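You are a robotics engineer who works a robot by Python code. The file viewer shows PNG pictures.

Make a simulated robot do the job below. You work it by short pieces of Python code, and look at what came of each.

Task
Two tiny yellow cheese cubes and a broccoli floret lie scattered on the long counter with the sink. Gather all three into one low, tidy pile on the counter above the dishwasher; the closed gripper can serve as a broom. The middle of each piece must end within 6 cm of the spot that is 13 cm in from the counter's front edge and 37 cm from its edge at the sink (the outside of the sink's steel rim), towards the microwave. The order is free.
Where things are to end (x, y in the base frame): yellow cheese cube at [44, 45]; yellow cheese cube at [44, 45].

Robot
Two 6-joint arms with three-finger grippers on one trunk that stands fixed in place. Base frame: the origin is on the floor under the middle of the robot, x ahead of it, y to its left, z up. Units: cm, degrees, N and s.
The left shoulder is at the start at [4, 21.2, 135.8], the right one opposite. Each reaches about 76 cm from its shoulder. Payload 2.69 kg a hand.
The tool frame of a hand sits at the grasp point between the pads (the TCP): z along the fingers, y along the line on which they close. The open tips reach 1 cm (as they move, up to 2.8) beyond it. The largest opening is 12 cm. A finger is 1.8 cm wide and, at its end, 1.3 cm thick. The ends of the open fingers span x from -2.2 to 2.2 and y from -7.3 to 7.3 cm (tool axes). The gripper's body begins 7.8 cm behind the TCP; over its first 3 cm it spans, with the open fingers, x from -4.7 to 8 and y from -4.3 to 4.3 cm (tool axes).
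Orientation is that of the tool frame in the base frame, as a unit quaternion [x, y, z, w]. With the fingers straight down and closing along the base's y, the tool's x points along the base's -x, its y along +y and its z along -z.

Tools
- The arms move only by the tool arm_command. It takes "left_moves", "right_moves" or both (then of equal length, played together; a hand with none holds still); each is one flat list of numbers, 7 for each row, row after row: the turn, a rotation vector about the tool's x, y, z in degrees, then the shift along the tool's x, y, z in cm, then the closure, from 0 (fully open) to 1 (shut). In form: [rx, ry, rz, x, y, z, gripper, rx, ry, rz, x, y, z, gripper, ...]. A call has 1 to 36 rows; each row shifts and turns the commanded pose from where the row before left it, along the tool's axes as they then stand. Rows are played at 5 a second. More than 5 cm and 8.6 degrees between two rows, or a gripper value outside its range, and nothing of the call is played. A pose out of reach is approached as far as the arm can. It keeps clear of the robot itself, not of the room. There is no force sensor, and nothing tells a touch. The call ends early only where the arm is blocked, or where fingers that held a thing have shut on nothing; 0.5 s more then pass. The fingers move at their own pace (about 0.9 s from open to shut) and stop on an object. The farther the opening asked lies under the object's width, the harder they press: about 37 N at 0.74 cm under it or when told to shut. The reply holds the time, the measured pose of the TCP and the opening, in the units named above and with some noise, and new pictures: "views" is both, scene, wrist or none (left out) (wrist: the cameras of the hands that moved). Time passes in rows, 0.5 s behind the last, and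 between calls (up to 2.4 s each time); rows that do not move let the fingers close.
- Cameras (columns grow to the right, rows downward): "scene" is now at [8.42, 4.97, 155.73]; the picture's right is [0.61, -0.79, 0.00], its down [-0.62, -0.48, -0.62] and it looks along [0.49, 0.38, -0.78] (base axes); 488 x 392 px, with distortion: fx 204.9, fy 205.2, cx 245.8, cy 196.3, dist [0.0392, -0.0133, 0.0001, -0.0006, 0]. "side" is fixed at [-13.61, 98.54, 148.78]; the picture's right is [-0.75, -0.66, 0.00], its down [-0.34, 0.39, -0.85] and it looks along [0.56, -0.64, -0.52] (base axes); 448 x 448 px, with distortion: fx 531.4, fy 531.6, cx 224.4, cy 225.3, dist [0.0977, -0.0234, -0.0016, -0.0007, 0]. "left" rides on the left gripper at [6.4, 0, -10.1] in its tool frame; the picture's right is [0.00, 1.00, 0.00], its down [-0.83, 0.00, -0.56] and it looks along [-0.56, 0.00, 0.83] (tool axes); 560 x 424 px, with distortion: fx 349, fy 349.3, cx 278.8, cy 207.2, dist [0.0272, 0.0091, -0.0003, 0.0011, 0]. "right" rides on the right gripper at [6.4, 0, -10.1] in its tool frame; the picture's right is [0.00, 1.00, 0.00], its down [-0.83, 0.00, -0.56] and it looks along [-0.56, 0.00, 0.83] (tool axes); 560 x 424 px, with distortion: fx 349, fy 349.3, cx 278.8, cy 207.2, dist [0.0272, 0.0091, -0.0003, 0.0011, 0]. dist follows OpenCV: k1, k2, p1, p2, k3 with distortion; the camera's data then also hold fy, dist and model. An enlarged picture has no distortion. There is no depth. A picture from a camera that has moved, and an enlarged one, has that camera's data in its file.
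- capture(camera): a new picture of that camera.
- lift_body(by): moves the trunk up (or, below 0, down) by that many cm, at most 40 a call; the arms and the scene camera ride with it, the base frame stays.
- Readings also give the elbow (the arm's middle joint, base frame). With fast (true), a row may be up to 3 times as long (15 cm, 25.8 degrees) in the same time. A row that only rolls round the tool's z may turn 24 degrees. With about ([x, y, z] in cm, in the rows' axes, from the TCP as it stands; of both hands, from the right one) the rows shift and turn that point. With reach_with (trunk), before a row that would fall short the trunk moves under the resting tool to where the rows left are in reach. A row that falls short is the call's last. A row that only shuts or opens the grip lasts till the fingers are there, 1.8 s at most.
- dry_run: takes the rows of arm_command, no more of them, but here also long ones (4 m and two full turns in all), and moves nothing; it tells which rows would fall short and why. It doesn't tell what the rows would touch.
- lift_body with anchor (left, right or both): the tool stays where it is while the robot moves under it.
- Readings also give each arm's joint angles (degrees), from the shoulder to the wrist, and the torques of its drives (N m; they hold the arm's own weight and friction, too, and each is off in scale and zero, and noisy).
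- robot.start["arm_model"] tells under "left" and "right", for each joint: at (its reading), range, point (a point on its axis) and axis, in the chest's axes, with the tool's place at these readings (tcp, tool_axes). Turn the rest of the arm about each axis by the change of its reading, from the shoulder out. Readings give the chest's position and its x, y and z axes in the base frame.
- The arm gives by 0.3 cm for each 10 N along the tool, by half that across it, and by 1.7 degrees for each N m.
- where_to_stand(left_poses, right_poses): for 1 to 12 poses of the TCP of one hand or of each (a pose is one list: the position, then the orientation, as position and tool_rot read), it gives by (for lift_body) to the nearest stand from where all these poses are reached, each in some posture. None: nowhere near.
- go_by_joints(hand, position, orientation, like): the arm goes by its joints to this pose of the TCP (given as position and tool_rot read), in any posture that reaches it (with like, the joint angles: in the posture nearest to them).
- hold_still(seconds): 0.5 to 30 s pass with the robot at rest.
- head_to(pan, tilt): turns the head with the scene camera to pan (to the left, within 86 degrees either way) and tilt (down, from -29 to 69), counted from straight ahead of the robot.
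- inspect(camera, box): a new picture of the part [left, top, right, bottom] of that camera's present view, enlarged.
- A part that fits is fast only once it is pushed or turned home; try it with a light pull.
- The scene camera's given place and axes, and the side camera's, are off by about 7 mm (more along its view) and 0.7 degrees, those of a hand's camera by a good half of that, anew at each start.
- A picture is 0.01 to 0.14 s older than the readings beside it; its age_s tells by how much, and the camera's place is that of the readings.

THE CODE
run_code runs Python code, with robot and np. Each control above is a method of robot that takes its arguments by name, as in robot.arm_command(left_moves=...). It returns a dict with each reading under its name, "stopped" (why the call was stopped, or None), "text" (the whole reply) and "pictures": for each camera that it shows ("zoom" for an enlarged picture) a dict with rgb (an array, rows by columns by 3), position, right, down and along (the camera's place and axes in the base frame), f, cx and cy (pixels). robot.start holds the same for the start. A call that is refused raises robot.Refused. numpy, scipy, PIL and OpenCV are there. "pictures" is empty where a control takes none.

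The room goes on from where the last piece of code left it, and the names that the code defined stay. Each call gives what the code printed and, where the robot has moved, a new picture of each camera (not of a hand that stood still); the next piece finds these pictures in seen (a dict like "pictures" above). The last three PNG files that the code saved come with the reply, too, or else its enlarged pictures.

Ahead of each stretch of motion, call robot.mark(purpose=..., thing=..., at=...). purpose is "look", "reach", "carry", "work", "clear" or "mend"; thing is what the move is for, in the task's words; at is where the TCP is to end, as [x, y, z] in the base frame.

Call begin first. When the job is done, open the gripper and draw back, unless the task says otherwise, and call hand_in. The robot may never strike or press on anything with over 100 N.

Request:
begin()

```text
The code runs in /workdir/runs/start0.
clock: 0.0
left_position: [33.58, 44.32, 117.78]
left_tool_rot: [-0.001, 1.0, 0.0, 0.0]
left_grip_width: 11.99
left_joint angles: [-18.9, 120.1, 0.0, 102.5, 115.7, -65.2, 12.0]
left_joint torques: [7.38, 8.76, 0.84, -2.38, -0.03, 0.08, 0.03]
left_elbow: [11.29, 46.57, 148.63]
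right_position: [52.24, -38.81, 113.67]
right_tool_rot: [0.0, 1.0, 0.0, 0.001]
right_grip_width: 12.0
right_joint angles: [67.9, 21.5, 0.0, 46.1, 8.8, -115.1, -16.3]
right_joint torques: [15.54, 2.46, 0.46, 5.03, 0.02, 0.01, -0.01]
right_elbow: [30.13, -32.06, 128.05]
trunk travel left (down, up): [-48.4, 1.3]
chest position: [0.07, 0.11, 135.7]
chest axes: [[1.0, 0.0, -0.0002], [0.0, 1.0, -0.0001], [0.0002, 0.0001, 1.0]]
head pan, tilt: [37.8, 51.3]
at 0 s; pictures: scene, right, left, side
```

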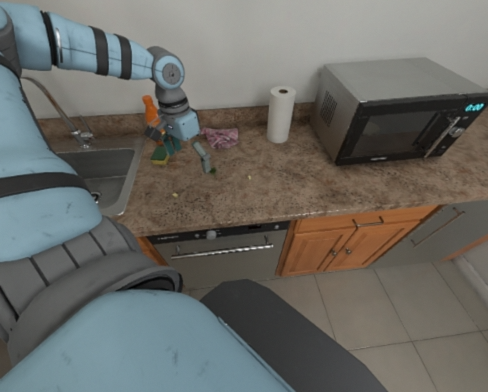

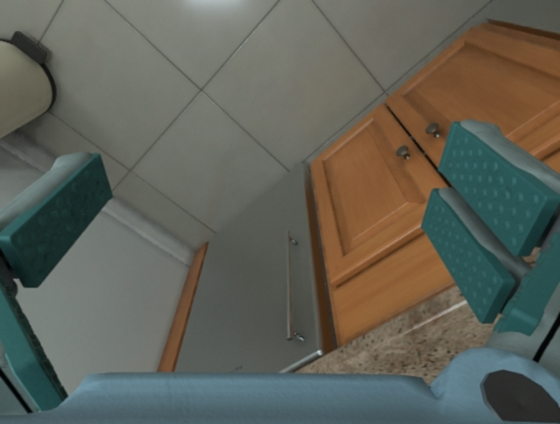

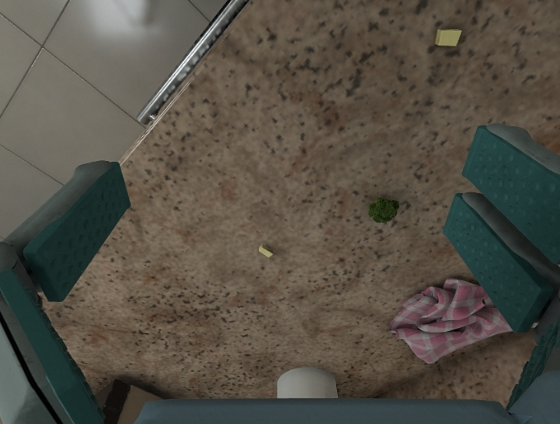

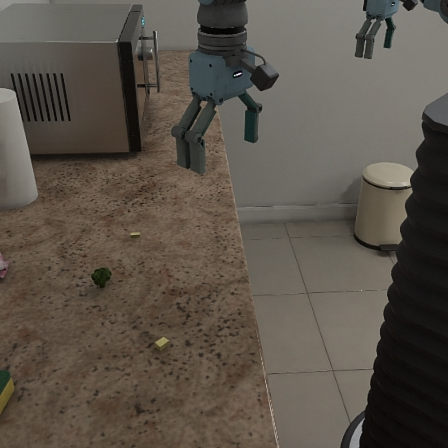

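```python
from PIL import Image
import cv2
S=robot.start
print(S.keys())
for k,p in S['pictures'].items():
    print(k,{a:b for a,b in p.items() if a!='rgb'})
print(S['arm_model'])
def save(p,name,s=1):
    im=Image.fromarray(p['rgb'])
    if s!=1: im=im.resize((im.width*s,im.height*s),Image.BICUBIC)
    im.save(name)
z1=robot.inspect(camera='scene',box=[100,120,300,270])['pictures']['zoom']
z2=robot.inspect(camera='side',box=[60,200,260,400])['pictures']['zoom']
z3=robot.inspect(camera='left',box=[230,10,490,290])['pictures']['zoom']
print({a:b for a,b in z1.items() if a!='rgb'},z1['rgb'].shape)
```

```text
dict_keys(['stopped', 'text', 'clock', 'left_position', 'left_tool_rot', 'left_grip_width', 'left_joint angles', 'left_joint torques', 'left_elbow', 'right_position', 'right_tool_rot', 'right_grip_width', 'right_joint angles', 'right_joint torques', 'right_elbow', 'trunk travel left (down, up)', 'chest position', 'chest axes', 'head pan, tilt', 'pictures', 'arm_model'])
scene {'position': array([  8.42,   4.97, 155.73]), 'right': array([ 0.613 , -0.7901,  0.    ]), 'down': array([-0.6171, -0.4788, -0.6245]), 'along': array([ 0.4934,  0.3829, -0.781 ]), 'f': 204.9, 'cx': 245.8, 'cy': 196.3, 'fy': 205.2, 'dist': array([ 0.0392, -0.0133,  0.0001, -0.0006,  0.    ]), 'model': 'radial', 'age_s': 0.014}
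right {'position': array([ 45.74, -38.97, 123.65]), 'right': array([-5.2e-03,  1.0e+00,  2.0e-04]), 'down': array([0.8313, 0.0042, 0.5558]), 'along': array([ 0.5558,  0.0031, -0.8313]), 'f': 349.0, 'cx': 278.8, 'cy': 207.2, 'fy': 349.3, 'dist': array([ 0.0272,  0.0091, -0.0003,  0.0011,  0.    ]), 'model': 'radial', 'age_s': 0.015}
left {'position': array([ 27.16,  44.58, 127.74]), 'right': array([ 0.0028,  1.    , -0.0011]), 'down': array([ 0.8314, -0.0017,  0.5557]), 'along': array([ 0.5557, -0.0025, -0.8314]), 'f': 349.0, 'cx': 278.8, 'cy': 207.2, 'fy': 349.3, 'dist': array([ 0.0272,  0.0091, -0.0003,  0.0011,  0.    ]), 'model': 'radial', 'age_s': 0.029}
side {'position': array([-13.61,  98.54, 148.78]), 'right': array([-0.7537, -0.6572,  0.    ]), 'down': array([-0.3422,  0.3925, -0.8538]), 'along': array([ 0.5611, -0.6435, -0.5207]), 'f': 531.4, 'cx': 224.4, 'cy': 225.3, 'fy': 531.6, 'dist': array([ 0.0977, -0.0234, -0.0016, -0.0007,  0.    ]), 'model': 'radial', 'age_s': 0.021}
{'left': {'at': [-18.94, 120.12, 0.0, 102.48, 115.68, -65.19, 11.97], 'range': [[-66.0, 170.0], [-23.0, 147.0], [0.0, 0.0], [2.0, 144.0], [-164.0, 164.0], [-115.0, 115.0], [-172.0, 172.0]], 'point': [[3.97, 14.73, 0.01], [3.97, 21.19, 0.01], [5.41, 28.8, 4.19], [11.37, 46.55, 13.03], [19.17, 47.46, 10.92], [33.6, 44.42, 4.11], [33.6, 44.42, -1.39]], 'axis': [[0.0, -1.0, -0.0001], [0.9459, 0.0, -0.3243], [0.0, 0.0, 0.0], [-0.2805, 0.5019, -0.8181], [-0.8884, 0.1868, 0.4193], [-0.2059, -0.9786, -0.0002], [-0.0003, -0.0001, 1.0]], 'slides': [False, False, False, False, False, False, False], 'tcp': [33.6, 44.43, -17.93], 'tool_axes': [[-1.0, -0.0015, -0.0003], [-0.0015, 1.0, 0.0001], [0.0003, 0.0001, -1.0]]}, 'right': {'at': [67.87, 21.49, 0.0, 46.12, 8.77, -115.13, -16.29], 'range': [[-66.0, 170.0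], [-23.0, 147.0], [0.0, 0.0], [2.0, 144.0], [-164.0, 164.0], [-115.0, 115.0], [-172.0, 172.0]], 'point': [[3.97, -14.75, 0.01], [3.97, -21.22, 0.01], [11.55, -24.44, -3.07], [30.28, -31.96, -7.7], [37.93, -34.63, -6.93], [52.04, -38.76, -0.03], [52.04, -38.76, -5.53]], 'axis': [[0.0, -1.0, -0.0001], [-0.3766, 0.0001, -0.9264], [0.0, 0.0, 0.0], [-0.3394, -0.9305, 0.1379], [0.8689, -0.254, 0.4248], [-0.2805, -0.9598, -0.0001], [0.0002, 0.0001, -1.0]], 'slides': [False, False, False, False, False, False, False], 'tcp': [52.04, -38.76, -22.07], 'tool_axes': [[-1.0, 0.0, -0.0002], [0.0, 1.0, 0.0001], [0.0002, 0.0001, -1.0]]}}
{'position': array([  8.42,   4.97, 155.73]), 'right': array([ 0.613 , -0.7901,  0.    ]), 'down': array([-0.6171, -0.4788, -0.6245]), 'along': array([ 0.4934,  0.3829, -0.781 ]), 'f': 506.5, 'cx': 354.2, 'cy': 198.9, 'age_s': 0.014} (392, 488, 3)
at 0 s; pictures: 002_zoom.png, 003_zoom.png, 004_zoom.png
```

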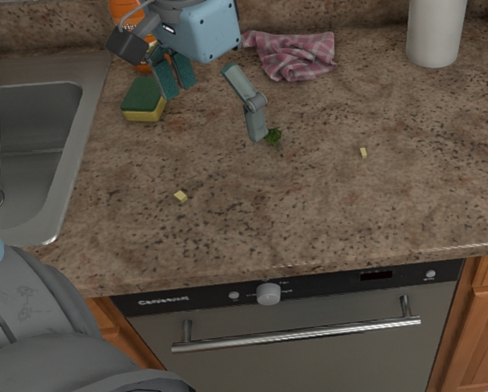

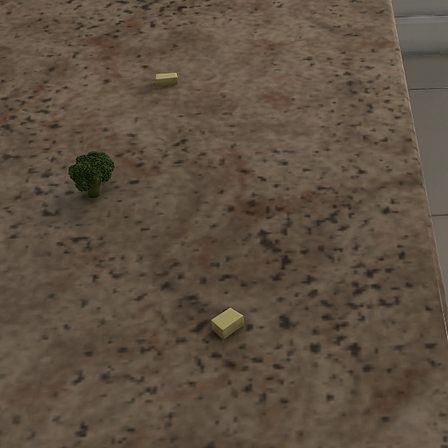

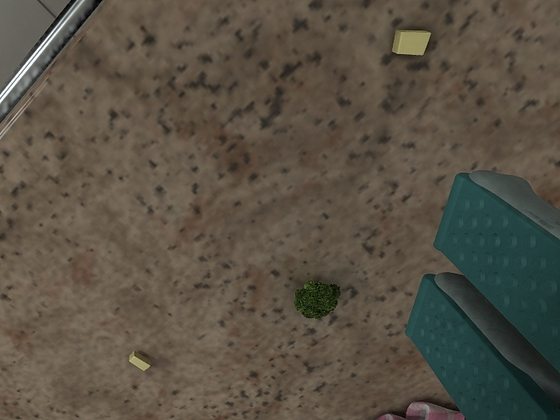

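```python
def ray(p,u,v):
    fx=p['f']; fy=p.get('fy',fx)
    if 'dist' in p and p['dist'] is not None:
        K=np.array([[fx,0,p['cx']],[0,fy,p['cy']],[0,0,1.]])
        x,y=cv2.undistortPoints(np.array([[[u,v]]],float),K,np.array(p['dist'],float))[0,0]
    else:
        x=(u-p['cx'])/fx;y=(v-p['cy'])/fy
    d=x*np.array(p['right'])+y*np.array(p['down'])+np.array(p['along'])
    return np.array(p['position'],float),d/np.linalg.norm(d)
def tri(*rs):
    A=np.zeros((3,3));b=np.zeros(3)
    for o,d in rs:
        M=np.eye(3)-np.outer(d,d);A+=M;b+=M@o
    X=np.linalg.solve(A,b)
    return X,[round(float(np.linalg.norm(np.cross(X-o,d))),2) for o,d in rs]
def onz(p,u,v,z):
    o,d=ray(p,u,v);return o+d*(z-o[2])/d[2]
def proj(p,X):
    X=np.array(X,float)-np.array(p['position'])
    x,y,z=X@p['right'],X@p['down'],X@p['along']
    x/=z;y/=z
    if 'dist' in p:
        k1,k2,p1,p2,k3=p['dist'];r2=x*x+y*y
        x,y=x*(1+k1*r2+k2*r2*r2)+2*p1*x*y+p2*(r2+2*x*x),y*(1+k1*r2+k2*r2*r2)+p1*(r2+2*y*y)+2*p2*x*y
    return np.array([x*p['f']+p['cx'],y*p.get('fy',p['f'])+p['cy']])
np.set_printoptions(precision=2,suppress=True)
for nm,a,b,c in [('A',(180.5,197),(228,322),(411,42)),('B',(363,152.5),(166.5,78.5),(139.5,360.5)),('br',(272,135),(92,170),(317,299))]:
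    r1,r2,r3=ray(z1,*a),ray(z2,*b),ray(z3,*c)
    print(nm,tri(r1,r2,r3),tri(r1,r2),tri(r2,r3),tri(r1,r3))
za=robot.inspect(camera='side',box=[75,220,150,295])['pictures']['zoom']
zb=robot.inspect(camera='side',box=[125,305,200,380])['pictures']['zoom']
zc=robot.inspect(camera='left',box=[240,170,410,290])['pictures']['zoom']
```

```text
A (array([32.39, 59.84, 91.37]), [0.57, 0.31, 0.44]) (array([32.47, 59.57, 91.18]), [0.38, 0.38]) (array([32.32, 60.06, 91.96]), [0.01, 0.01]) (array([32.88, 61.38, 88.8 ]), [0.1, 0.1])
B (array([58.95, 42.32, 91.09]), [0.48, 0.47, 0.34]) (array([59.  , 42.11, 91.11]), [0.43, 0.43]) (array([58.37, 42.75, 91.91]), [0.19, 0.19]) (array([59.58, 42.58, 89.97]), [0.18, 0.18])
br (array([50.84, 56.59, 93.08]), [0.5, 0.38, 0.41]) (array([51.02, 56.34, 92.96]), [0.37, 0.37]) (array([50.46, 56.84, 93.73]), [0.14, 0.14]) (array([52.05, 57.73, 90.97]), [0.1, 0.1])
at 0 s; pictures: 005_zoom.png, 006_zoom.png, 007_zoom.png
```

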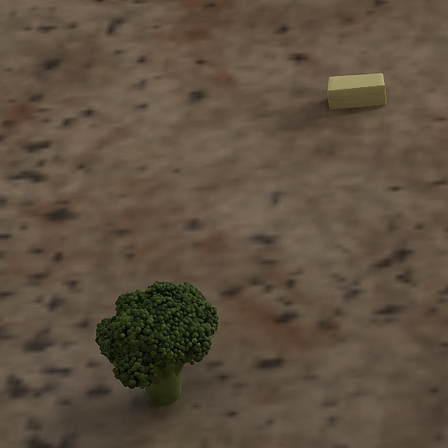

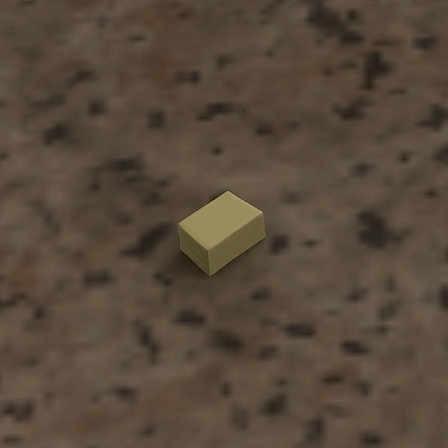

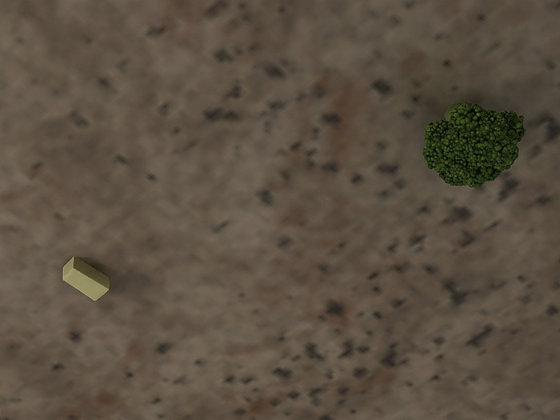

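```python
from scipy.spatial.transform import Rotation as Rot
from scipy.optimize import least_squares
def projN(p,X):
    X=np.asarray(X,float)-np.array(p['position'])
    x,y,z=X@np.array(p['right']),X@np.array(p['down']),X@np.array(p['along'])
    z=np.where(z>1e-3,z,1e-3)
    x=x/z;y=y/z
    if 'dist' in p:
        k1,k2,p1,p2,k3=p['dist'];r2=np.minimum(x*x+y*y,3)
        x,y=x*(1+k1*r2+k2*r2*r2)+2*p1*x*y+p2*(r2+2*x*x),y*(1+k1*r2+k2*r2*r2)+p1*(r2+2*y*y)+2*p2*x*y
    return np.stack([x*p['f']+p['cx'],y*p.get('fy',p['f'])+p['cy']],-1)
def ortho(p,z,x0=10,x1=80,y0=20,y1=90,res=10):
    xs=x0+np.arange(int((x1-x0)*res))/res; ys=y1-np.arange(int((y1-y0)*res))/res
    X,Y=np.meshgrid(xs,ys)
    uv=projN(p,np.stack([X,Y,np.full_like(X,z)],-1)).astype(np.float32)
    return cv2.remap(p['rgb'],uv[...,0],uv[...,1],cv2.INTER_CUBIC)
P0=S['pictures']
zs=robot.inspect(camera='scene',box=[160,150,270,235])['pictures']['zoom']
zbr=robot.inspect(camera='scene',box=[185,145,265,205])['pictures']['zoom']
o=[ortho(p,90.7) for p in (z1,P0['side'],P0['left'])]
for im in o:
    cv2.circle(im,(340,450),60,(255,0,0),1)
Image.fromarray(np.hstack(o)).save('ortho.png')
save(zbr,'zbr.png',2)
```

```text
at 0 s; pictures: zbr.png
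```

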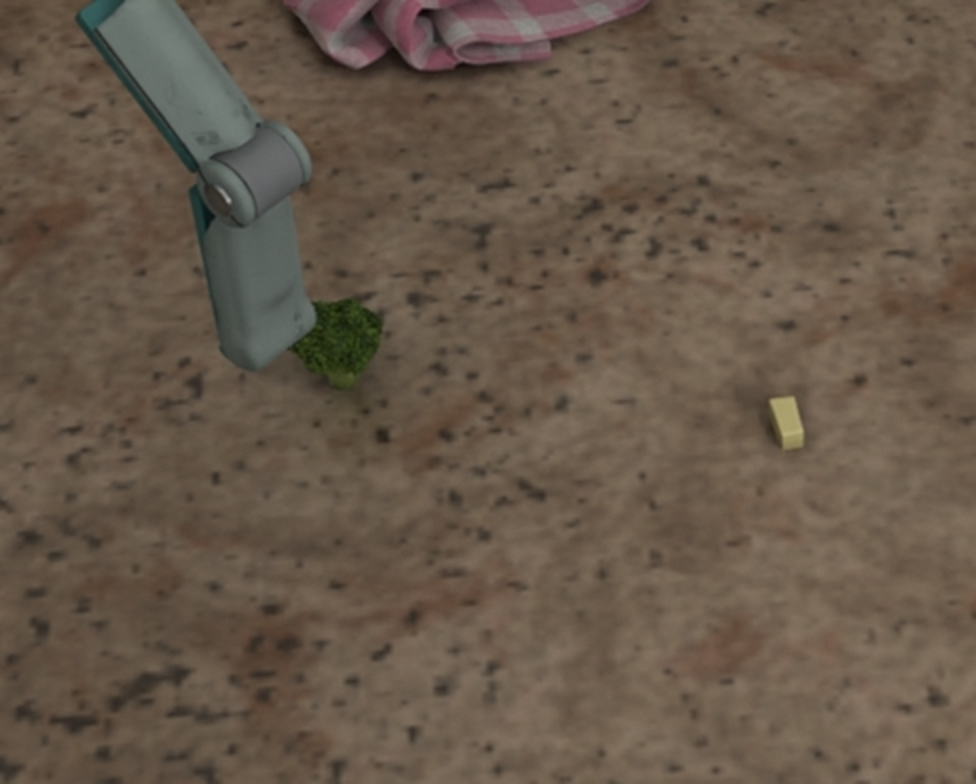

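View /workdir/runs/start0/ortho.png

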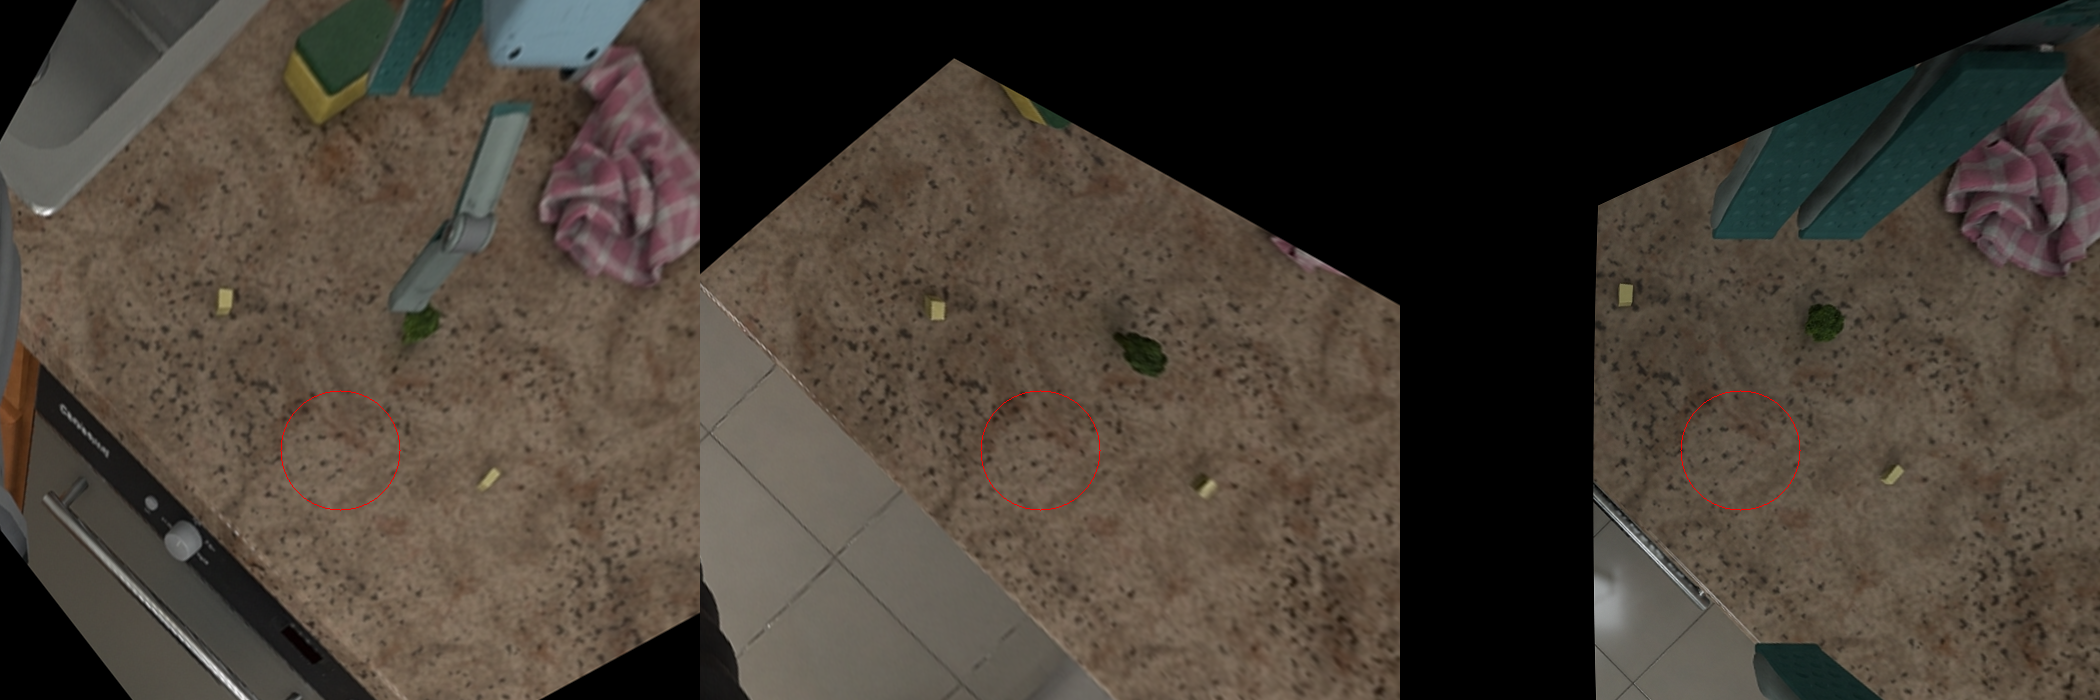

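```python
zsc=robot.inspect(camera='scene',box=[140,140,290,240])['pictures']['zoom']
zsd=robot.inspect(camera='side',box=[10,170,270,430])['pictures']['zoom']
lf0=robot.capture(camera='left')['pictures']['left']
def prep(im):
    g=cv2.cvtColor(im,cv2.COLOR_RGB2GRAY).astype(np.float32)
    return cv2.GaussianBlur(g,(0,0),1.2)-cv2.GaussianBlur(g,(0,0),8)
def match(pa,pb,z,x0=10,x1=80,y0=20,y1=90,res=10,w=22,sr=25,step=25,th=0.75):
    oa=ortho(pa,z,x0,x1,y0,y1,res);ob=ortho(pb,z,x0,x1,y0,y1,res)
    a=prep(oa);b=prep(ob)
    def ok(im):
        im=im.astype(int);return (im[...,0]>=im[...,1]-3)&(im.sum(-1)>30)
    ma=ok(oa);mb=ok(ob)
    out=[]
    for r in range(w+sr,a.shape[0]-w-sr,step):
        for c in range(w+sr,a.shape[1]-w-sr,step):
            if ma[r-w:r+w+1,c-w:c+w+1].mean()<0.995: continue
            X=x0+c/res;Y=y1-r/res
            if X+Y<76: continue
            t=a[r-w:r+w+1,c-w:c+w+1]
            m=cv2.matchTemplate(b[r-w-sr:r+w+sr+1,c-w-sr:c+w+sr+1],t,cv2.TM_CCOEFF_NORMED)
            _,mx,_,(j,i)=cv2.minMaxLoc(m)
            if mx<th or min(i,j)==0 or max(i,j)==2*sr: continue
            if mb[r+i-sr-w:r+i-sr+w+1,c+j-sr-w:c+j-sr+w+1].mean()<0.995: continue
            dj=0.5*(m[i,j-1]-m[i,j+1])/(m[i,j-1]-2*mx+m[i,j+1]);di=0.5*(m[i-1,j]-m[i+1,j])/(m[i-1,j]-2*mx+m[i+1,j])
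            Xb=X+(j+dj-sr)/res;Yb=Y-(i+di-sr)/res
            out.append((*projN(pa,[X,Y,z]),*projN(pb,[Xb,Yb,z]),mx))
    return np.array(out)
def norm_pts(p,uv):
    uv=np.asarray(uv,float).reshape(-1,2)
    fx=p['f'];fy=p.get('fy',fx)
    if 'dist' in p:
        K=np.array([[fx,0,p['cx']],[0,fy,p['cy']],[0,0,1.]])
        n=cv2.undistortPoints(np.ascontiguousarray(uv[:,None,:]),K,np.array(p['dist'],float))[:,0]
    else: n=(uv-[p['cx'],p['cy']])/[fx,fy]
    return np.c_[n,np.ones(len(n))]
def corr(p,e):
    R=np.stack([p['right'],p['down'],p['along']],1)
    q=dict(p);q['position']=np.array(p['position'])+R@e[:3]
    R2=R@Rot.from_rotvec(np.radians(e[3:6])).as_matrix()
    q['right'],q['down'],q['along']=R2.T
    return q
def hit(p,n,z):
    R=np.stack([p['right'],p['down'],p['along']],1);d=n@R.T;o=np.array(p['position'])
    return o+d*((z-o[2])/d[:,2])[:,None]
pairs=[('left',lf0,'scene',zsc),('left',lf0,'side',zsd),('scene',zsc,'side',zsd)]
M=[]
for ca,pa,cb,pb in pairs:
    m=match(pa,pb,90.9);print(ca,cb,len(m))
    M.append((ca,pa,norm_pts(pa,m[:,:2]),cb,pb,norm_pts(pb,m[:,2:4])))
idx={'left':0,'scene':6,'side':12}
sig=np.array([.25,.25,.35,.25,.25,.25]+[.45,.45,.7,.45,.45,.45]*2)
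def res(x):
    r=[x[:18]/sig]
    for ca,pa,na,cb,pb,nb in M:
        d=hit(corr(pa,x[idx[ca]:idx[ca]+6]),na,x[18])-hit(corr(pb,x[idx[cb]:idx[cb]+6]),nb,x[18])
        d=d[:,:2].ravel()/0.05
        r.append(np.sign(d)*np.sqrt(np.log1p(d*d)))
    return np.concatenate(r)
s=least_squares(res,np.r_[np.zeros(18),90.9])
print(s.x,np.sqrt(np.diag(np.linalg.inv(s.jac.T@s.jac))),np.median(abs(s.fun[18:])))
E={k:s.x[i:i+6] for k,i in idx.items()};ZC=s.x[18]
zf=robot.inspect(camera='side',box=[160,75,270,185])['pictures']['zoom']
save(zf,'zf.png',2)
zf2=robot.inspect(camera='scene',box=[150,120,230,185])['pictures']['zoom']
save(zf2,'zf2.png',2)
save(lf0,'lf0.png',2)
```

```text
left scene 237
left side 222
scene side 254
[-0.17  0.1  -0.35  0.17  0.41  0.02 -0.34  0.16  0.69  0.65 -0.44  0.13
 -0.31  0.31  0.35  0.    0.31  0.26 91.51] [0.21 0.2  0.27 0.03 0.1  0.14 0.29 0.23 0.4  0.03 0.11 0.13 0.28 0.26
 0.54 0.02 0.15 0.09 0.39] 0.09796833644544951
at 0 s; pictures: zf.png, zf2.png, lf0.png
```

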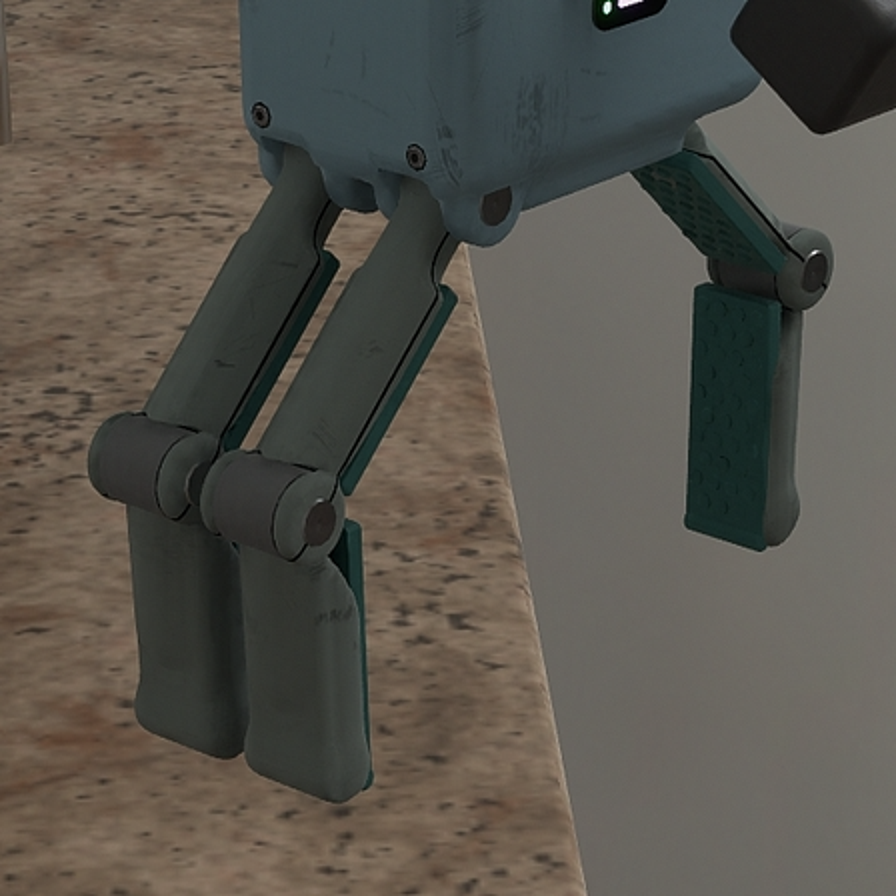

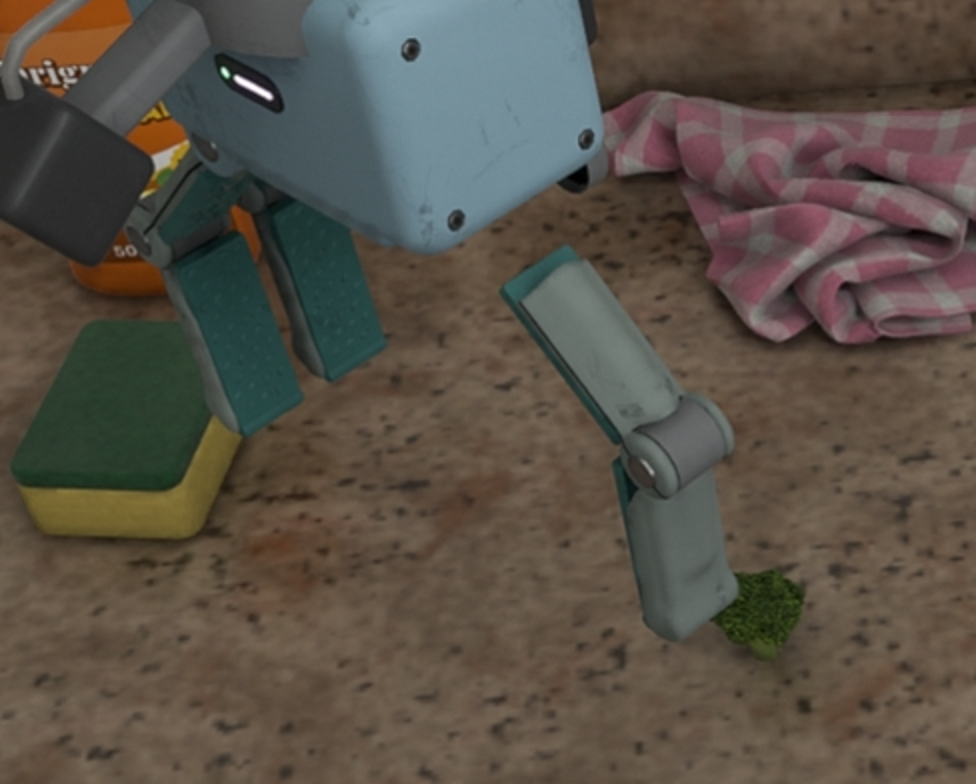

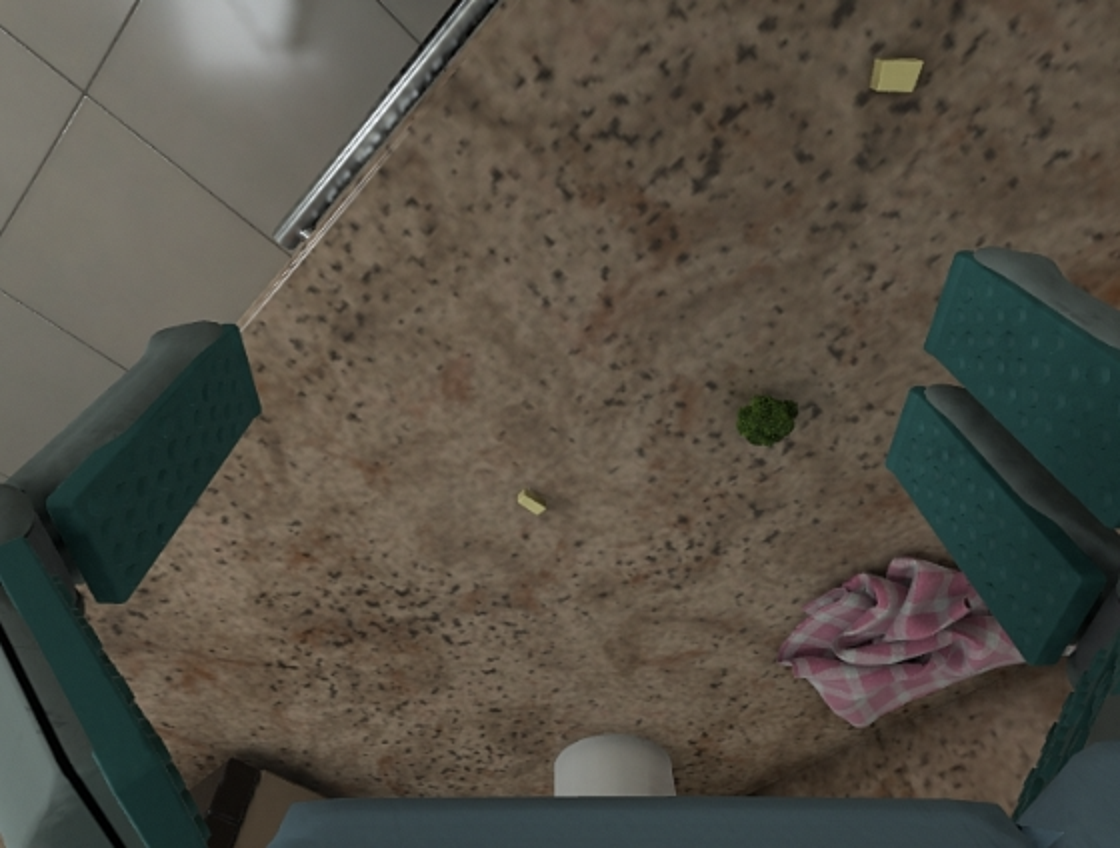

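```python
def tool(r,h='left'): return np.array(r[h+'_position'],float),Rot.from_quat(r[h+'_tool_rot']).as_matrix()
p0=np.array([33.62,44.47,117.76]);R0=tool(S)[1]
tp=np.array([(2.2,6,1),(0.4,6,1),(-0.4,6,1),(-2.2,6,1),(0.9,-6,1),(-0.9,-6,1)])
def handcam(pic,p,R):
    q=dict(pic);q['position']=p+R@np.array([6.4,0,-10.1]);
    s_=0.5556;c_=np.sqrt(1-s_**2)
    q['right']=R@np.array([0,1.,0]);q['down']=R@np.array([-c_,0,-s_]);q['along']=R@np.array([-s_,0,c_]);return q
print(lf0['position'],z3['position'],zc['position'],P0['left']['position'])
lfn=handcam(lf0,p0,R0)
ties=[('left',lfn,tp,(np.array([(958,253),(925,348),(912,388),(887,465),(238,325),(261,412)])-.5)/2),
('scene',zf2,tp[:4],(np.array([(243,436),(302,401),(330,381),(387,346)])-.5)/2),
('side',zf,tp[4:],(np.array([(760,550),(684,527)])-.5)/2)]
for c,p,t,uv in ties:
    print(c,(projN(p,p0+t@R0.T)-uv).ravel(),(projN(corr(p,E[c]),p0+t@R0.T)-uv).ravel())
M=[(ca,lfn if ca=='left' else pa,na,cb,pb,nb) for ca,pa,na,cb,pb,nb in M]
def res2(x):
    r=[res(x)]
    for c,p,t,uv in ties:
        W=p0+t@R0.T
        d=np.linalg.norm(W-p['position'],axis=1)[:,None]
        r.append(((projN(corr(p,x[idx[c]:idx[c]+6]),W)-uv)/p['f']*d/0.1).ravel())
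    return np.concatenate(r)
s=least_squares(res2,s.x)
print(s.x,np.sqrt(np.diag(np.linalg.inv(s.jac.T@s.jac))),s.fun[-24:])
E={k:s.x[i:i+6] for k,i in idx.items()};ZC=s.x[18]
c1,c2,c3=corr(z1,E['scene']),corr(z2,E['side']),corr(handcam(z3,p0,R0),E['left'])
for nm,a,b,c in [('A',(180.5,197),(228,322),(411,42)),('B',(363,152.5),(166.5,78.5),(139.5,360.5)),('br',(272,135),(92,170),(317,299))]:
    print(nm,tri(ray(c1,*a),ray(c2,*b),ray(c3,*c)))
ca_=corr(za,E['side']);cb_=corr(zb,E['side'])
print('stem',onz(ca_,162,395,ZC))
print('A corners',[onz(cb_,*u,ZC) for u in [(181,249),(210,275),(266,236)]])
print('B corners',[onz(ca_,*u,ZC) for u in [(330,110),(386,104)]])
print('edge',[onz(c2,*u,ZC) for u in [(394,10),(420,180),(446,340)]])
print('sink',[onz(c1,*u,ZC) for u in [(60,230),(85,145),(111,58)]])
```

```text
[ 27.16  44.58 127.74] [ 27.16  44.58 127.74] [ 27.16  44.58 127.74] [ 27.16  44.58 127.74]
left [-16.73  -0.79 -15.33   0.39 -14.71  -0.46 -13.93  -0.39 -11.42  -0.7
  -9.77  -1.15] [-20.59  -0.05 -18.54  -0.37 -17.68  -1.73 -16.5   -2.56  -5.05  -1.31
  -4.42  -2.64]
scene [-0.63 -2.56 -0.55 -4.47 -1.68 -2.91 -1.84 -4.01] [12.6   7.66 12.8   5.64 11.71  7.16 11.66  5.97]
side [ 3.68 12.34  4.41 11.6 ] [-0.75  2.25 -0.33  1.73]
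[-0.51  0.02  0.15  0.16  0.27  0.14  0.26  0.41  0.9   0.66 -0.5   0.06
 -0.1   0.33  0.91 -0.    0.23  0.21 91.15] [0.04 0.03 0.05 0.03 0.09 0.12 0.17 0.09 0.31 0.03 0.1  0.11 0.19 0.1
 0.44 0.02 0.13 0.08 0.2 ] [-0.26 -0.69 -0.32  0.01 -0.3  -0.24 -0.48 -0.03 -0.26 -0.2   0.1  -0.15
 -0.02  0.53  0.25 -0.47 -0.25  0.33 -0.12 -0.26 -0.8  -0.27 -0.72 -0.5 ]
A (array([32.31, 59.78, 91.62]), [0.07, 0.04, 0.1])
B (array([58.34, 42.42, 91.61]), [0.02, 0.03, 0.04])
br (array([50.49, 56.5 , 93.47]), [0.07, 0.07, 0.07])
stem [50.6  56.58 91.15]
A corners [array([32.95, 60.57, 91.15]), array([31.74, 60.72, 91.15]), array([31.67, 58.87, 91.15])]
B corners [array([58.57, 43.39, 91.15]), array([57.45, 41.94, 91.15])]
edge [array([51.59, 19.28, 91.15]), array([32.7 , 38.87, 91.15]), array([20.62, 51.24, 91.15])]
sink [array([16.59, 69.72, 91.15]), array([29.83, 83.18, 91.15]), array([ 48.32, 101.85,  91.15])]
at 0 s; pictures: none, as the robot has not moved
```

```python
AM=S['arm_model']['left']
at=np.array(AM['at']);rng=np.array(AM['range']);pt=np.array(AM['point']);ax=np.array(AM['axis'])
J=[0,1,3,4,5,6]
def fk(q,cz):
    R=np.eye(3);t=np.zeros(3);pts=[]
    for i in range(7):
        pts.append(R@pt[i]+t)
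        if i==2: continue
        Ri=Rot.from_rotvec(ax[i]/np.linalg.norm(ax[i])*np.radians(q[i]-at[i])).as_matrix()
        t=R@(pt[i]-Ri@pt[i])+t;R=R@Ri
    c=np.array([0.03,0.03,cz])
    return R@np.array(AM['tcp'])+t+c,R@np.array(AM['tool_axes']).T,np.array(pts)+c
def ik(p,R,cz,q0):
    def f(x):
        q=np.zeros(7);q[J]=x;a,b,_=fk(q,cz)
        return np.r_[a-p,20*Rot.from_matrix(b@R.T).as_rotvec()]
    s=least_squares(f,np.clip(np.array(q0)[J],rng[J,0]+.1,rng[J,1]-.1),bounds=(rng[J,0],rng[J,1]),max_nfev=60)
    q=np.zeros(7);q[J]=s.x
    return q,np.linalg.norm(s.fun)
def broomR(yaw,lean,side=0):
    # tool y (two-finger side) faces 'yaw'; lean>0: top leans toward the push direction
    d=np.array([np.cos(np.radians(yaw)),np.sin(np.radians(yaw)),0]);z=np.array([0,0,-1.])
    R=np.stack([np.cross(d,z),d,z],1)
    return R@Rot.from_euler('x',lean,degrees=True).as_matrix()@Rot.from_euler('y',side,degrees=True).as_matrix()
print(broomR(180,20))
G=np.array([44.3,45.2]);A=np.array([32.3,59.8]);B=np.array([58.35,42.4]);BR=np.array([50.55,56.55])
TIP=2.6
for nm,X,back in [('A',A,4),('B',B,4),('br',BR,5)]:
    d=(G-X);L=np.linalg.norm(d);d/=L;yaw=np.degrees(np.arctan2(d[1],d[0]))
    print(nm,L,yaw)
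    for cz in (135.7,125,118):
        for lean in (0,15,20,25,30,35,40):
            R=broomR(yaw,lean)
            st=np.r_[X-back*d,ZC+.3]-TIP*R[:,2];en=np.r_[G-2.5*d,ZC+.3]-TIP*R[:,2]
            q0=at.copy();q0[6]=np.clip((yaw-90+180)%360-180,-170,170)
            q,e=ik(st,R,cz,q0)
            if e<0.05:
                q2,e2=ik(en,R,cz,q)
                print('  ',cz,lean,q.round(),q2.round(),round(e2,2),'elbow',fk(q,cz)[2][3].round(),fk(q2,cz)[2][3].round())
```

```text
[[-0.   -0.94  0.34]
 [-1.    0.   -0.  ]
 [ 0.   -0.34 -0.94]]
A 18.89867720238641 -50.582605756531066
   135.7 20 [  28.   47.    0.   44.   20.  -87. -171.] [  48.   22.    0.   34.   -4.  -91. -159.] 0.0 elbow [ 16.  42. 119.] [ 26.  32. 120.]
   135.7 25 [  30.   44.    0.   43.   12.  -88. -169.] [  55.   20.    0.   18.  -12.  -85. -156.] 0.0 elbow [ 17.  41. 119.] [ 28.  31. 122.]
   135.7 30 [  32.   41.    0.   41.    4.  -88. -168.] [  58.   18.    0.   12.  -18.  -83. -153.] 0.61 elbow [ 18.  40. 118.] [ 29.  30. 123.]
   135.7 35 [  35.   38.    0.   37.   -4.  -87. -166.] [  57.   16.    0.   12.  -23.  -84. -150.] 1.34 elbow [ 19.  39. 118.] [ 29.  29. 123.]
   135.7 40 [  38.   35.    0.   30.  -12.  -85. -164.] [  57.   14.    0.   12.  -27.  -85. -149.] 2.13 elbow [ 21.  38. 119.] [ 29.  28. 122.]
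   125 15 [ -61.  120.    0.   63.  127.  -51. -160.] [ -66.  147.    0.   71.  143.  -45. -144.] 1.81 elbow [ 18.  47. 130.] [ 28.  37. 132.]
   125 20 [ -64.  123.    0.   64.  123.  -52. -154.] [ -66.  147.    0.   72.  141.  -46. -142.] 3.08 elbow [ 20.  46. 130.] [ 28.  37. 132.]
   118 0 [ -36.  108.    0.   60.  124.  -68. -172.] [ -54.  139.    0.   71.  151.  -52. -156.] 0.0 elbow [ 12.  49. 124.] [ 24.  40. 129.]
   118 15 [ -43.  116.    0.   68.  114.  -65. -156.] [ -58.  147.    0.   70.  144.  -56. -146.] 1.08 elbow [ 15.  48. 126.] [ 26.  37. 129.]
   118 20 [ -46.  120.    0.   69.  112.  -65. -152.] [ -57.  147.    0.   72.  140.  -56. -143.] 2.47 elbow [ 16.  47. 126.] [ 26.  37. 129.]
   118 25 [ -49.  123.    0.   70.  111.  -65. -148.] [ -57.  147.    0.   73.  137.  -56. -141.] 3.84 elbow [ 18.  46. 126.] [ 26.  37. 129.]
   118 30 [ -53.  126.    0.   70.  110.  -65. -144.] [ -57.  147.    0.   75.  133.  -56. -138.] 5.22 elbow [ 20.  45. 126.] [ 26.  37. 129.]
   118 35 [ -57.  130.    0.   70.  109.  -66. -140.] [ -56.  147.    0.   77.  130.  -56. -136.] 6.58 elbow [ 21.  44. 126.] [ 26.  37. 129.]
   118 40 [ -61.  133.    0.   69.  108.  -67. -137.] [ -56.  147.    0.   78.  127.  -56. -133.] 7.93 elbow [ 23.  43. 125.] [ 26.  37. 129.]
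B 14.326287027698424 168.72928434361538
br 12.95704441606958 -118.83985330743643
at 0 s; pictures: none, as the robot has not moved
```

```python
for e_ in (2,12,20,30,45,60,102):
    q=at.copy();q[3]=e_;P=fk(q,135.7)[2];print(e_,np.linalg.norm(P[5]-P[1]))
rs=np.random.RandomState(0)
def allik(p,R,cz,n=14):
    out=[];best=1e9
    for k in range(n):
        q0=rs.uniform(rng[:,0],rng[:,1]);q0[3]=50
        q,e=ik(p,R,cz,q0);best=min(best,e)
        if e<0.03 and not any(np.abs(q-o).max()<3 for o in out): out.append(q)
    return out,best
import time;t0=time.time()
for nm,X,back in [('B',B,4),('br',BR,5)]:
    d=(G-X);L=np.linalg.norm(d);d/=L;yaw=np.degrees(np.arctan2(d[1],d[0]))
    for cz in (125,115):
        for lean in (25,35):
            R=broomR(yaw,lean)
            st=np.r_[X-back*d,ZC+.3]-TIP*R[:,2]
            w=st-22.04*R[:,2]
            sol,b=allik(st,R,cz,10)
            print(nm,cz,lean,round(np.linalg.norm(w-[4,21.2,cz]),1),round(b,2),[(q.round(),fk(q,cz)[2][3].round()) for q in sol])
print(time.time()-t0)
```

```text
2 53.296785764142776
12 53.49919741955108
20 53.37093793903837
30 52.84893429127269
45 51.32201889357229
60 48.92761185163114
102 38.029545601522614
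B 125 25 54.2 0.53 []
B 125 35 51.9 0.0 [(array([ 53.,  28.,   0.,  41.,  36., -67.,  55.]), array([ 26.,  35., 112.])), (array([  53.,   28.,    0.,   41., -144.,   67., -125.]), array([ 26.,  35., 112.]))]
B 115 25 53.1 0.0 [(array([ 75.,  26.,   0.,  27.,  21., -83.,  56.]), array([ 30.,  34., 111.])), (array([  75.,   26.,    0.,   27., -159.,   83., -124.]), array([ 30.,  34., 111.]))]
B 115 35 50.2 0.0 [(array([  59.,   30.,    0.,   53., -146.,   83., -118.]), array([ 27.,  36., 104.])), (array([ 59.,  30.,   0.,  53.,  34., -83.,  62.]), array([ 27.,  36., 104.]))]
br 125 25 54.7 0.9 []
br 125 35 52.0 0.0 [(array([ 51.,  34.,   0.,  40.,  -1., -67., 129.]), array([ 25.,  37., 112.]))]
br 115 25 53.6 0.04 []
br 115 35 50.4 0.0 [(array([ 57.,  36.,   0.,  52.,  -0., -85., 124.]), array([ 25.,  39., 105.]))]
1.5861709117889404
at 0 s; pictures: none, as the robot has not moved
```

```python
def pose_c(xy,h,yaw,lean,side=0):
    R=broomR(yaw,lean,side)
    return np.r_[xy,ZC+h]-R@np.array([0,1.3 if lean>=0 else 1.3,TIP]),R
def pl(p,R): return [float(v) for v in np.r_[p,Rot.from_matrix(R).as_quat()]]
GB=np.array([45.3,44.2]);dB=(GB-B)/np.linalg.norm(GB-B);yB=np.degrees(np.arctan2(dB[1],dB[0]));print(yB)
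dR=np.array([44.8,46.4])-BR;dR/=np.linalg.norm(dR);yR=np.degrees(np.arctan2(dR[1],dR[0]));print(yR)
for lean in (22,24,26,28):
    p,R=pose_c(B-2.4*dB,.2,yB,lean);p2,R2=pose_c(BR-4.5*dR,.4,yR,lean)
    print(lean,robot.where_to_stand(left_poses=[pl(p,R)])['text'],robot.where_to_stand(left_poses=[pl(p2,R2)])['text'])
    for cz in (116,119,122):
        print('   ',cz,ik(p,R,cz,[75,26,0,35,21,-83,56]),ik(p2,R2,cz,[60,36,0,35,0,-83,124]))
for lean in (0,-10,-15):
  for xy in ([30.5,62],[42,46.5]):
    p,R=pose_c(xy,.2,-68,lean);q,e=ik(p,R,118,[50,50,0,50,30,-90,150]);print(lean,xy,q,e,fk(q,118)[2][3])
```

```text
172.14668669802177
-119.53166034790888
22 by: None by: None
    116 (array([ 82.48,  24.33,   0.  ,  12.03,  14.79, -76.46,  57.42]), np.float64(0.010771528810290027)) (array([ 81.4 ,  36.  ,   0.  ,  12.03,  -4.42, -72.69, 116.05]), np.float64(1.2163534879683209))
    119 (array([ 78.94,  24.25,   0.  ,  12.03,  16.33, -73.02,  56.91]), np.float64(0.12209288592439929)) (array([ 77.48,  35.89,   0.  ,  12.03,  -2.43, -69.36, 116.86]), np.float64(1.3328827632366667))
    122 (array([ 75.38,  24.07,   0.  ,  12.03,  17.86, -69.31,  56.4 ]), np.float64(0.3550201164979536)) (array([ 73.56,  35.65,   0.  ,  12.03,  -0.53, -65.78, 117.7 ]), np.float64(1.571454552045836))
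24 by: None by: None
    116 (array([ 73.11,  25.44,   0.  ,  30.14,  19.38, -83.83,  60.48]), np.float64(1.8927248185247017e-13)) (array([ 81.21,  35.61,   0.  ,  12.03,  -5.44, -71.82, 116.73]), np.float64(0.7105855381787638))
    119 (array([ 70.85,  25.22,   0.  ,  27.52,  20.26, -79.22,  59.51]), np.float64(1.1774670801827634e-10)) (array([ 77.28,  35.5 ,   0.  ,  12.03,  -3.51, -68.45, 117.61]), np.float64(0.8348515301861674))
    122 (array([ 70.92,  24.76,   0.  ,  20.3 ,  20.58, -72.37,  57.33]), np.float64(1.4938351385818192e-13)) (array([ 73.35,  35.26,   0.  ,  12.03,  -1.67, -64.82, 118.53]), np.float64(1.0828906248515715))
26 by: None by: None
    116 (array([ 68.87,  26.37,   0.  ,  37.67,  22.26, -85.46,  61.96]), np.float64(4.638819143708474e-14)) (array([ 81.01,  35.22,   0.  ,  12.03,  -6.51, -70.93, 117.47]), np.float64(0.20964402428822712))
    119 (array([ 66.26,  26.13,   0.  ,  35.67,  23.14, -81.12,  61.09]), np.float64(6.746843696321977e-12)) (array([ 77.06,  35.09,   0.  ,  12.03,  -4.65, -67.52, 118.44]), np.float64(0.34249165873472776))
    122 (array([ 64.84,  25.69,   0.  ,  31.4 ,  23.73, -75.74,  59.51]), np.float64(5.3876905815749275e-14)) (array([ 73.11,  34.84,   0.  ,  12.03,  -2.88, -63.85, 119.45]), np.float64(0.600949716844963))
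28 by: None by: None
    116 (array([ 65.49,  27.29,   0.  ,  43.33,  24.84, -85.99,  63.22]), np.float64(1.4394585508023362e-10)) (array([ 72.9 ,  35.5 ,   0.  ,  26.14,  -3.13, -77.15, 118.39]), np.float64(5.1845544489810036e-14))
    119 (array([ 62.74,  27.02,   0.  ,  41.51,  25.68, -81.69,  62.34]), np.float64(4.300174197789673e-14)) (array([ 71.32,  35.09,   0.  ,  21.95,  -2.75, -71.72, 119.46]), np.float64(8.464090183702038e-12))
    122 (array([ 60.93,  26.54,   0.  ,  37.97,  26.28, -76.66,  60.85]), np.float64(2.2396964384461995e-14)) (array([ 72.85,  34.41,   0.  ,  12.03,  -4.17, -62.86, 120.45]), np.float64(0.12639038327358434))
0 [30.5, 62] [  30.54   70.38    0.     57.22   57.43 -105.71  170.02] 1.5064267706395907e-13 [ 11.4   48.84 110.95]
0 [42, 46.5] [  60.16   38.83    0.     45.49   21.13 -115.    172.  ] 4.049201135208543 [ 25.2   39.6  109.06]
-10 [30.5, 62] [  44.72   67.48    0.     38.52   51.77 -107.2   156.58] 5.487832155088051e-13 [ 13.88  48.31 111.99]
-10 [42, 46.5] [  57.49   44.2     0.     45.58   35.74 -115.    172.  ] 3.09339342484707 [ 23.22  41.66 109.06]
-15 [30.5, 62] [  66.59   64.37    0.     15.37   33.05 -103.67  143.22] 3.2454264281615534e-11 [ 16.74  47.66 115.53]
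-15 [42, 46.5] [  56.6    46.29    0.     44.63   41.81 -115.    172.  ] 2.5941814093438404 [ 22.45  42.41 109.18]
at 0 s; pictures: scene, side
```

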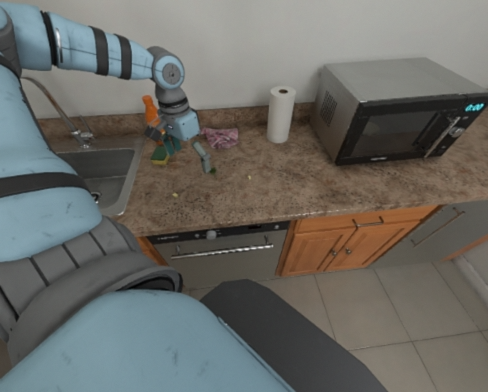

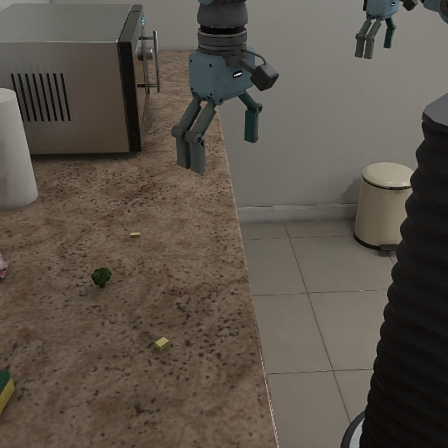

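```python
for lean in (28,30,32,35,38,42,46):
    p,R=pose_c(B-2.4*dB,.2,yB,lean);p2,R2=pose_c(BR-4.5*dR,.4,yR,lean)
    print(lean,p,round(np.linalg.norm((p-22.04*R[:,2])[:2]-[4,21.2]),1),robot.where_to_stand(left_poses=[pl(p,R)])['text'],round(np.linalg.norm((p2-22.04*R2[:,2])[:2]-[4,21.2]),1),robot.where_to_stand(left_poses=[pl(p2,R2)])['text'])
def rows_to(pa,Ra,poses,grips):
    rows=[]
    for (p,R),g in zip(poses,grips):
        rows+= [*Rot.from_matrix(Ra.T@R).as_rotvec(degrees=True),*(Ra.T@(p-pa)),g]
        pa,Ra=p,R
    return [float(v) for v in rows]
for lean in (26,30,35):
    p,R=pose_c(B-2.4*dB,18,yB,lean)
    print(lean,robot.dry_run(left_moves=rows_to(p0,R0,[(p,R)],[1]))['text'])
```

```text
28 [60.66 42.08 94.25] 51.5 by: None 53.1 by: None
30 [60.55 42.1  94.25] 50.8 by: None 52.4 by: None
32 [60.45 42.11 94.24] 50.2 by: -20.0 51.7 by: None
35 [60.31 42.13 94.22] 49.3 by: -20.0 50.7 by: -20.0
38 [60.16 42.15 94.2 ] 48.4 by: -20.0 49.7 by: -20.0
42 [59.96 42.18 94.15] 47.3 by: -20.0 48.5 by: -20.0
46 [59.77 42.2  94.09] 46.3 by: -20.0 47.4 by: -20.0
26 left hand would fall short: row 1 (row 1: joint 4 at its end (1 is at the shoulder); short by 12.7 cm and 39.0 degrees; another posture of the arm reaches the last pose; with reach_with the robot looks for a place from which the rows are in reach)
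30 left hand would fall short: row 1 (row 1: joint 4 at its end (1 is at the shoulder); short by 12.7 cm and 39.0 degrees; another posture of the arm reaches the last pose; with reach_with the robot looks for a place from which the rows are in reach)
35 left hand would fall short: row 1 (row 1: joint 4 at its end (1 is at the shoulder); short by 12.6 cm and 40.0 degrees; another posture of the arm reaches the last pose; with reach_with the robot looks for a place from which the rows are in reach)
at 0 s; pictures: scene, side
```

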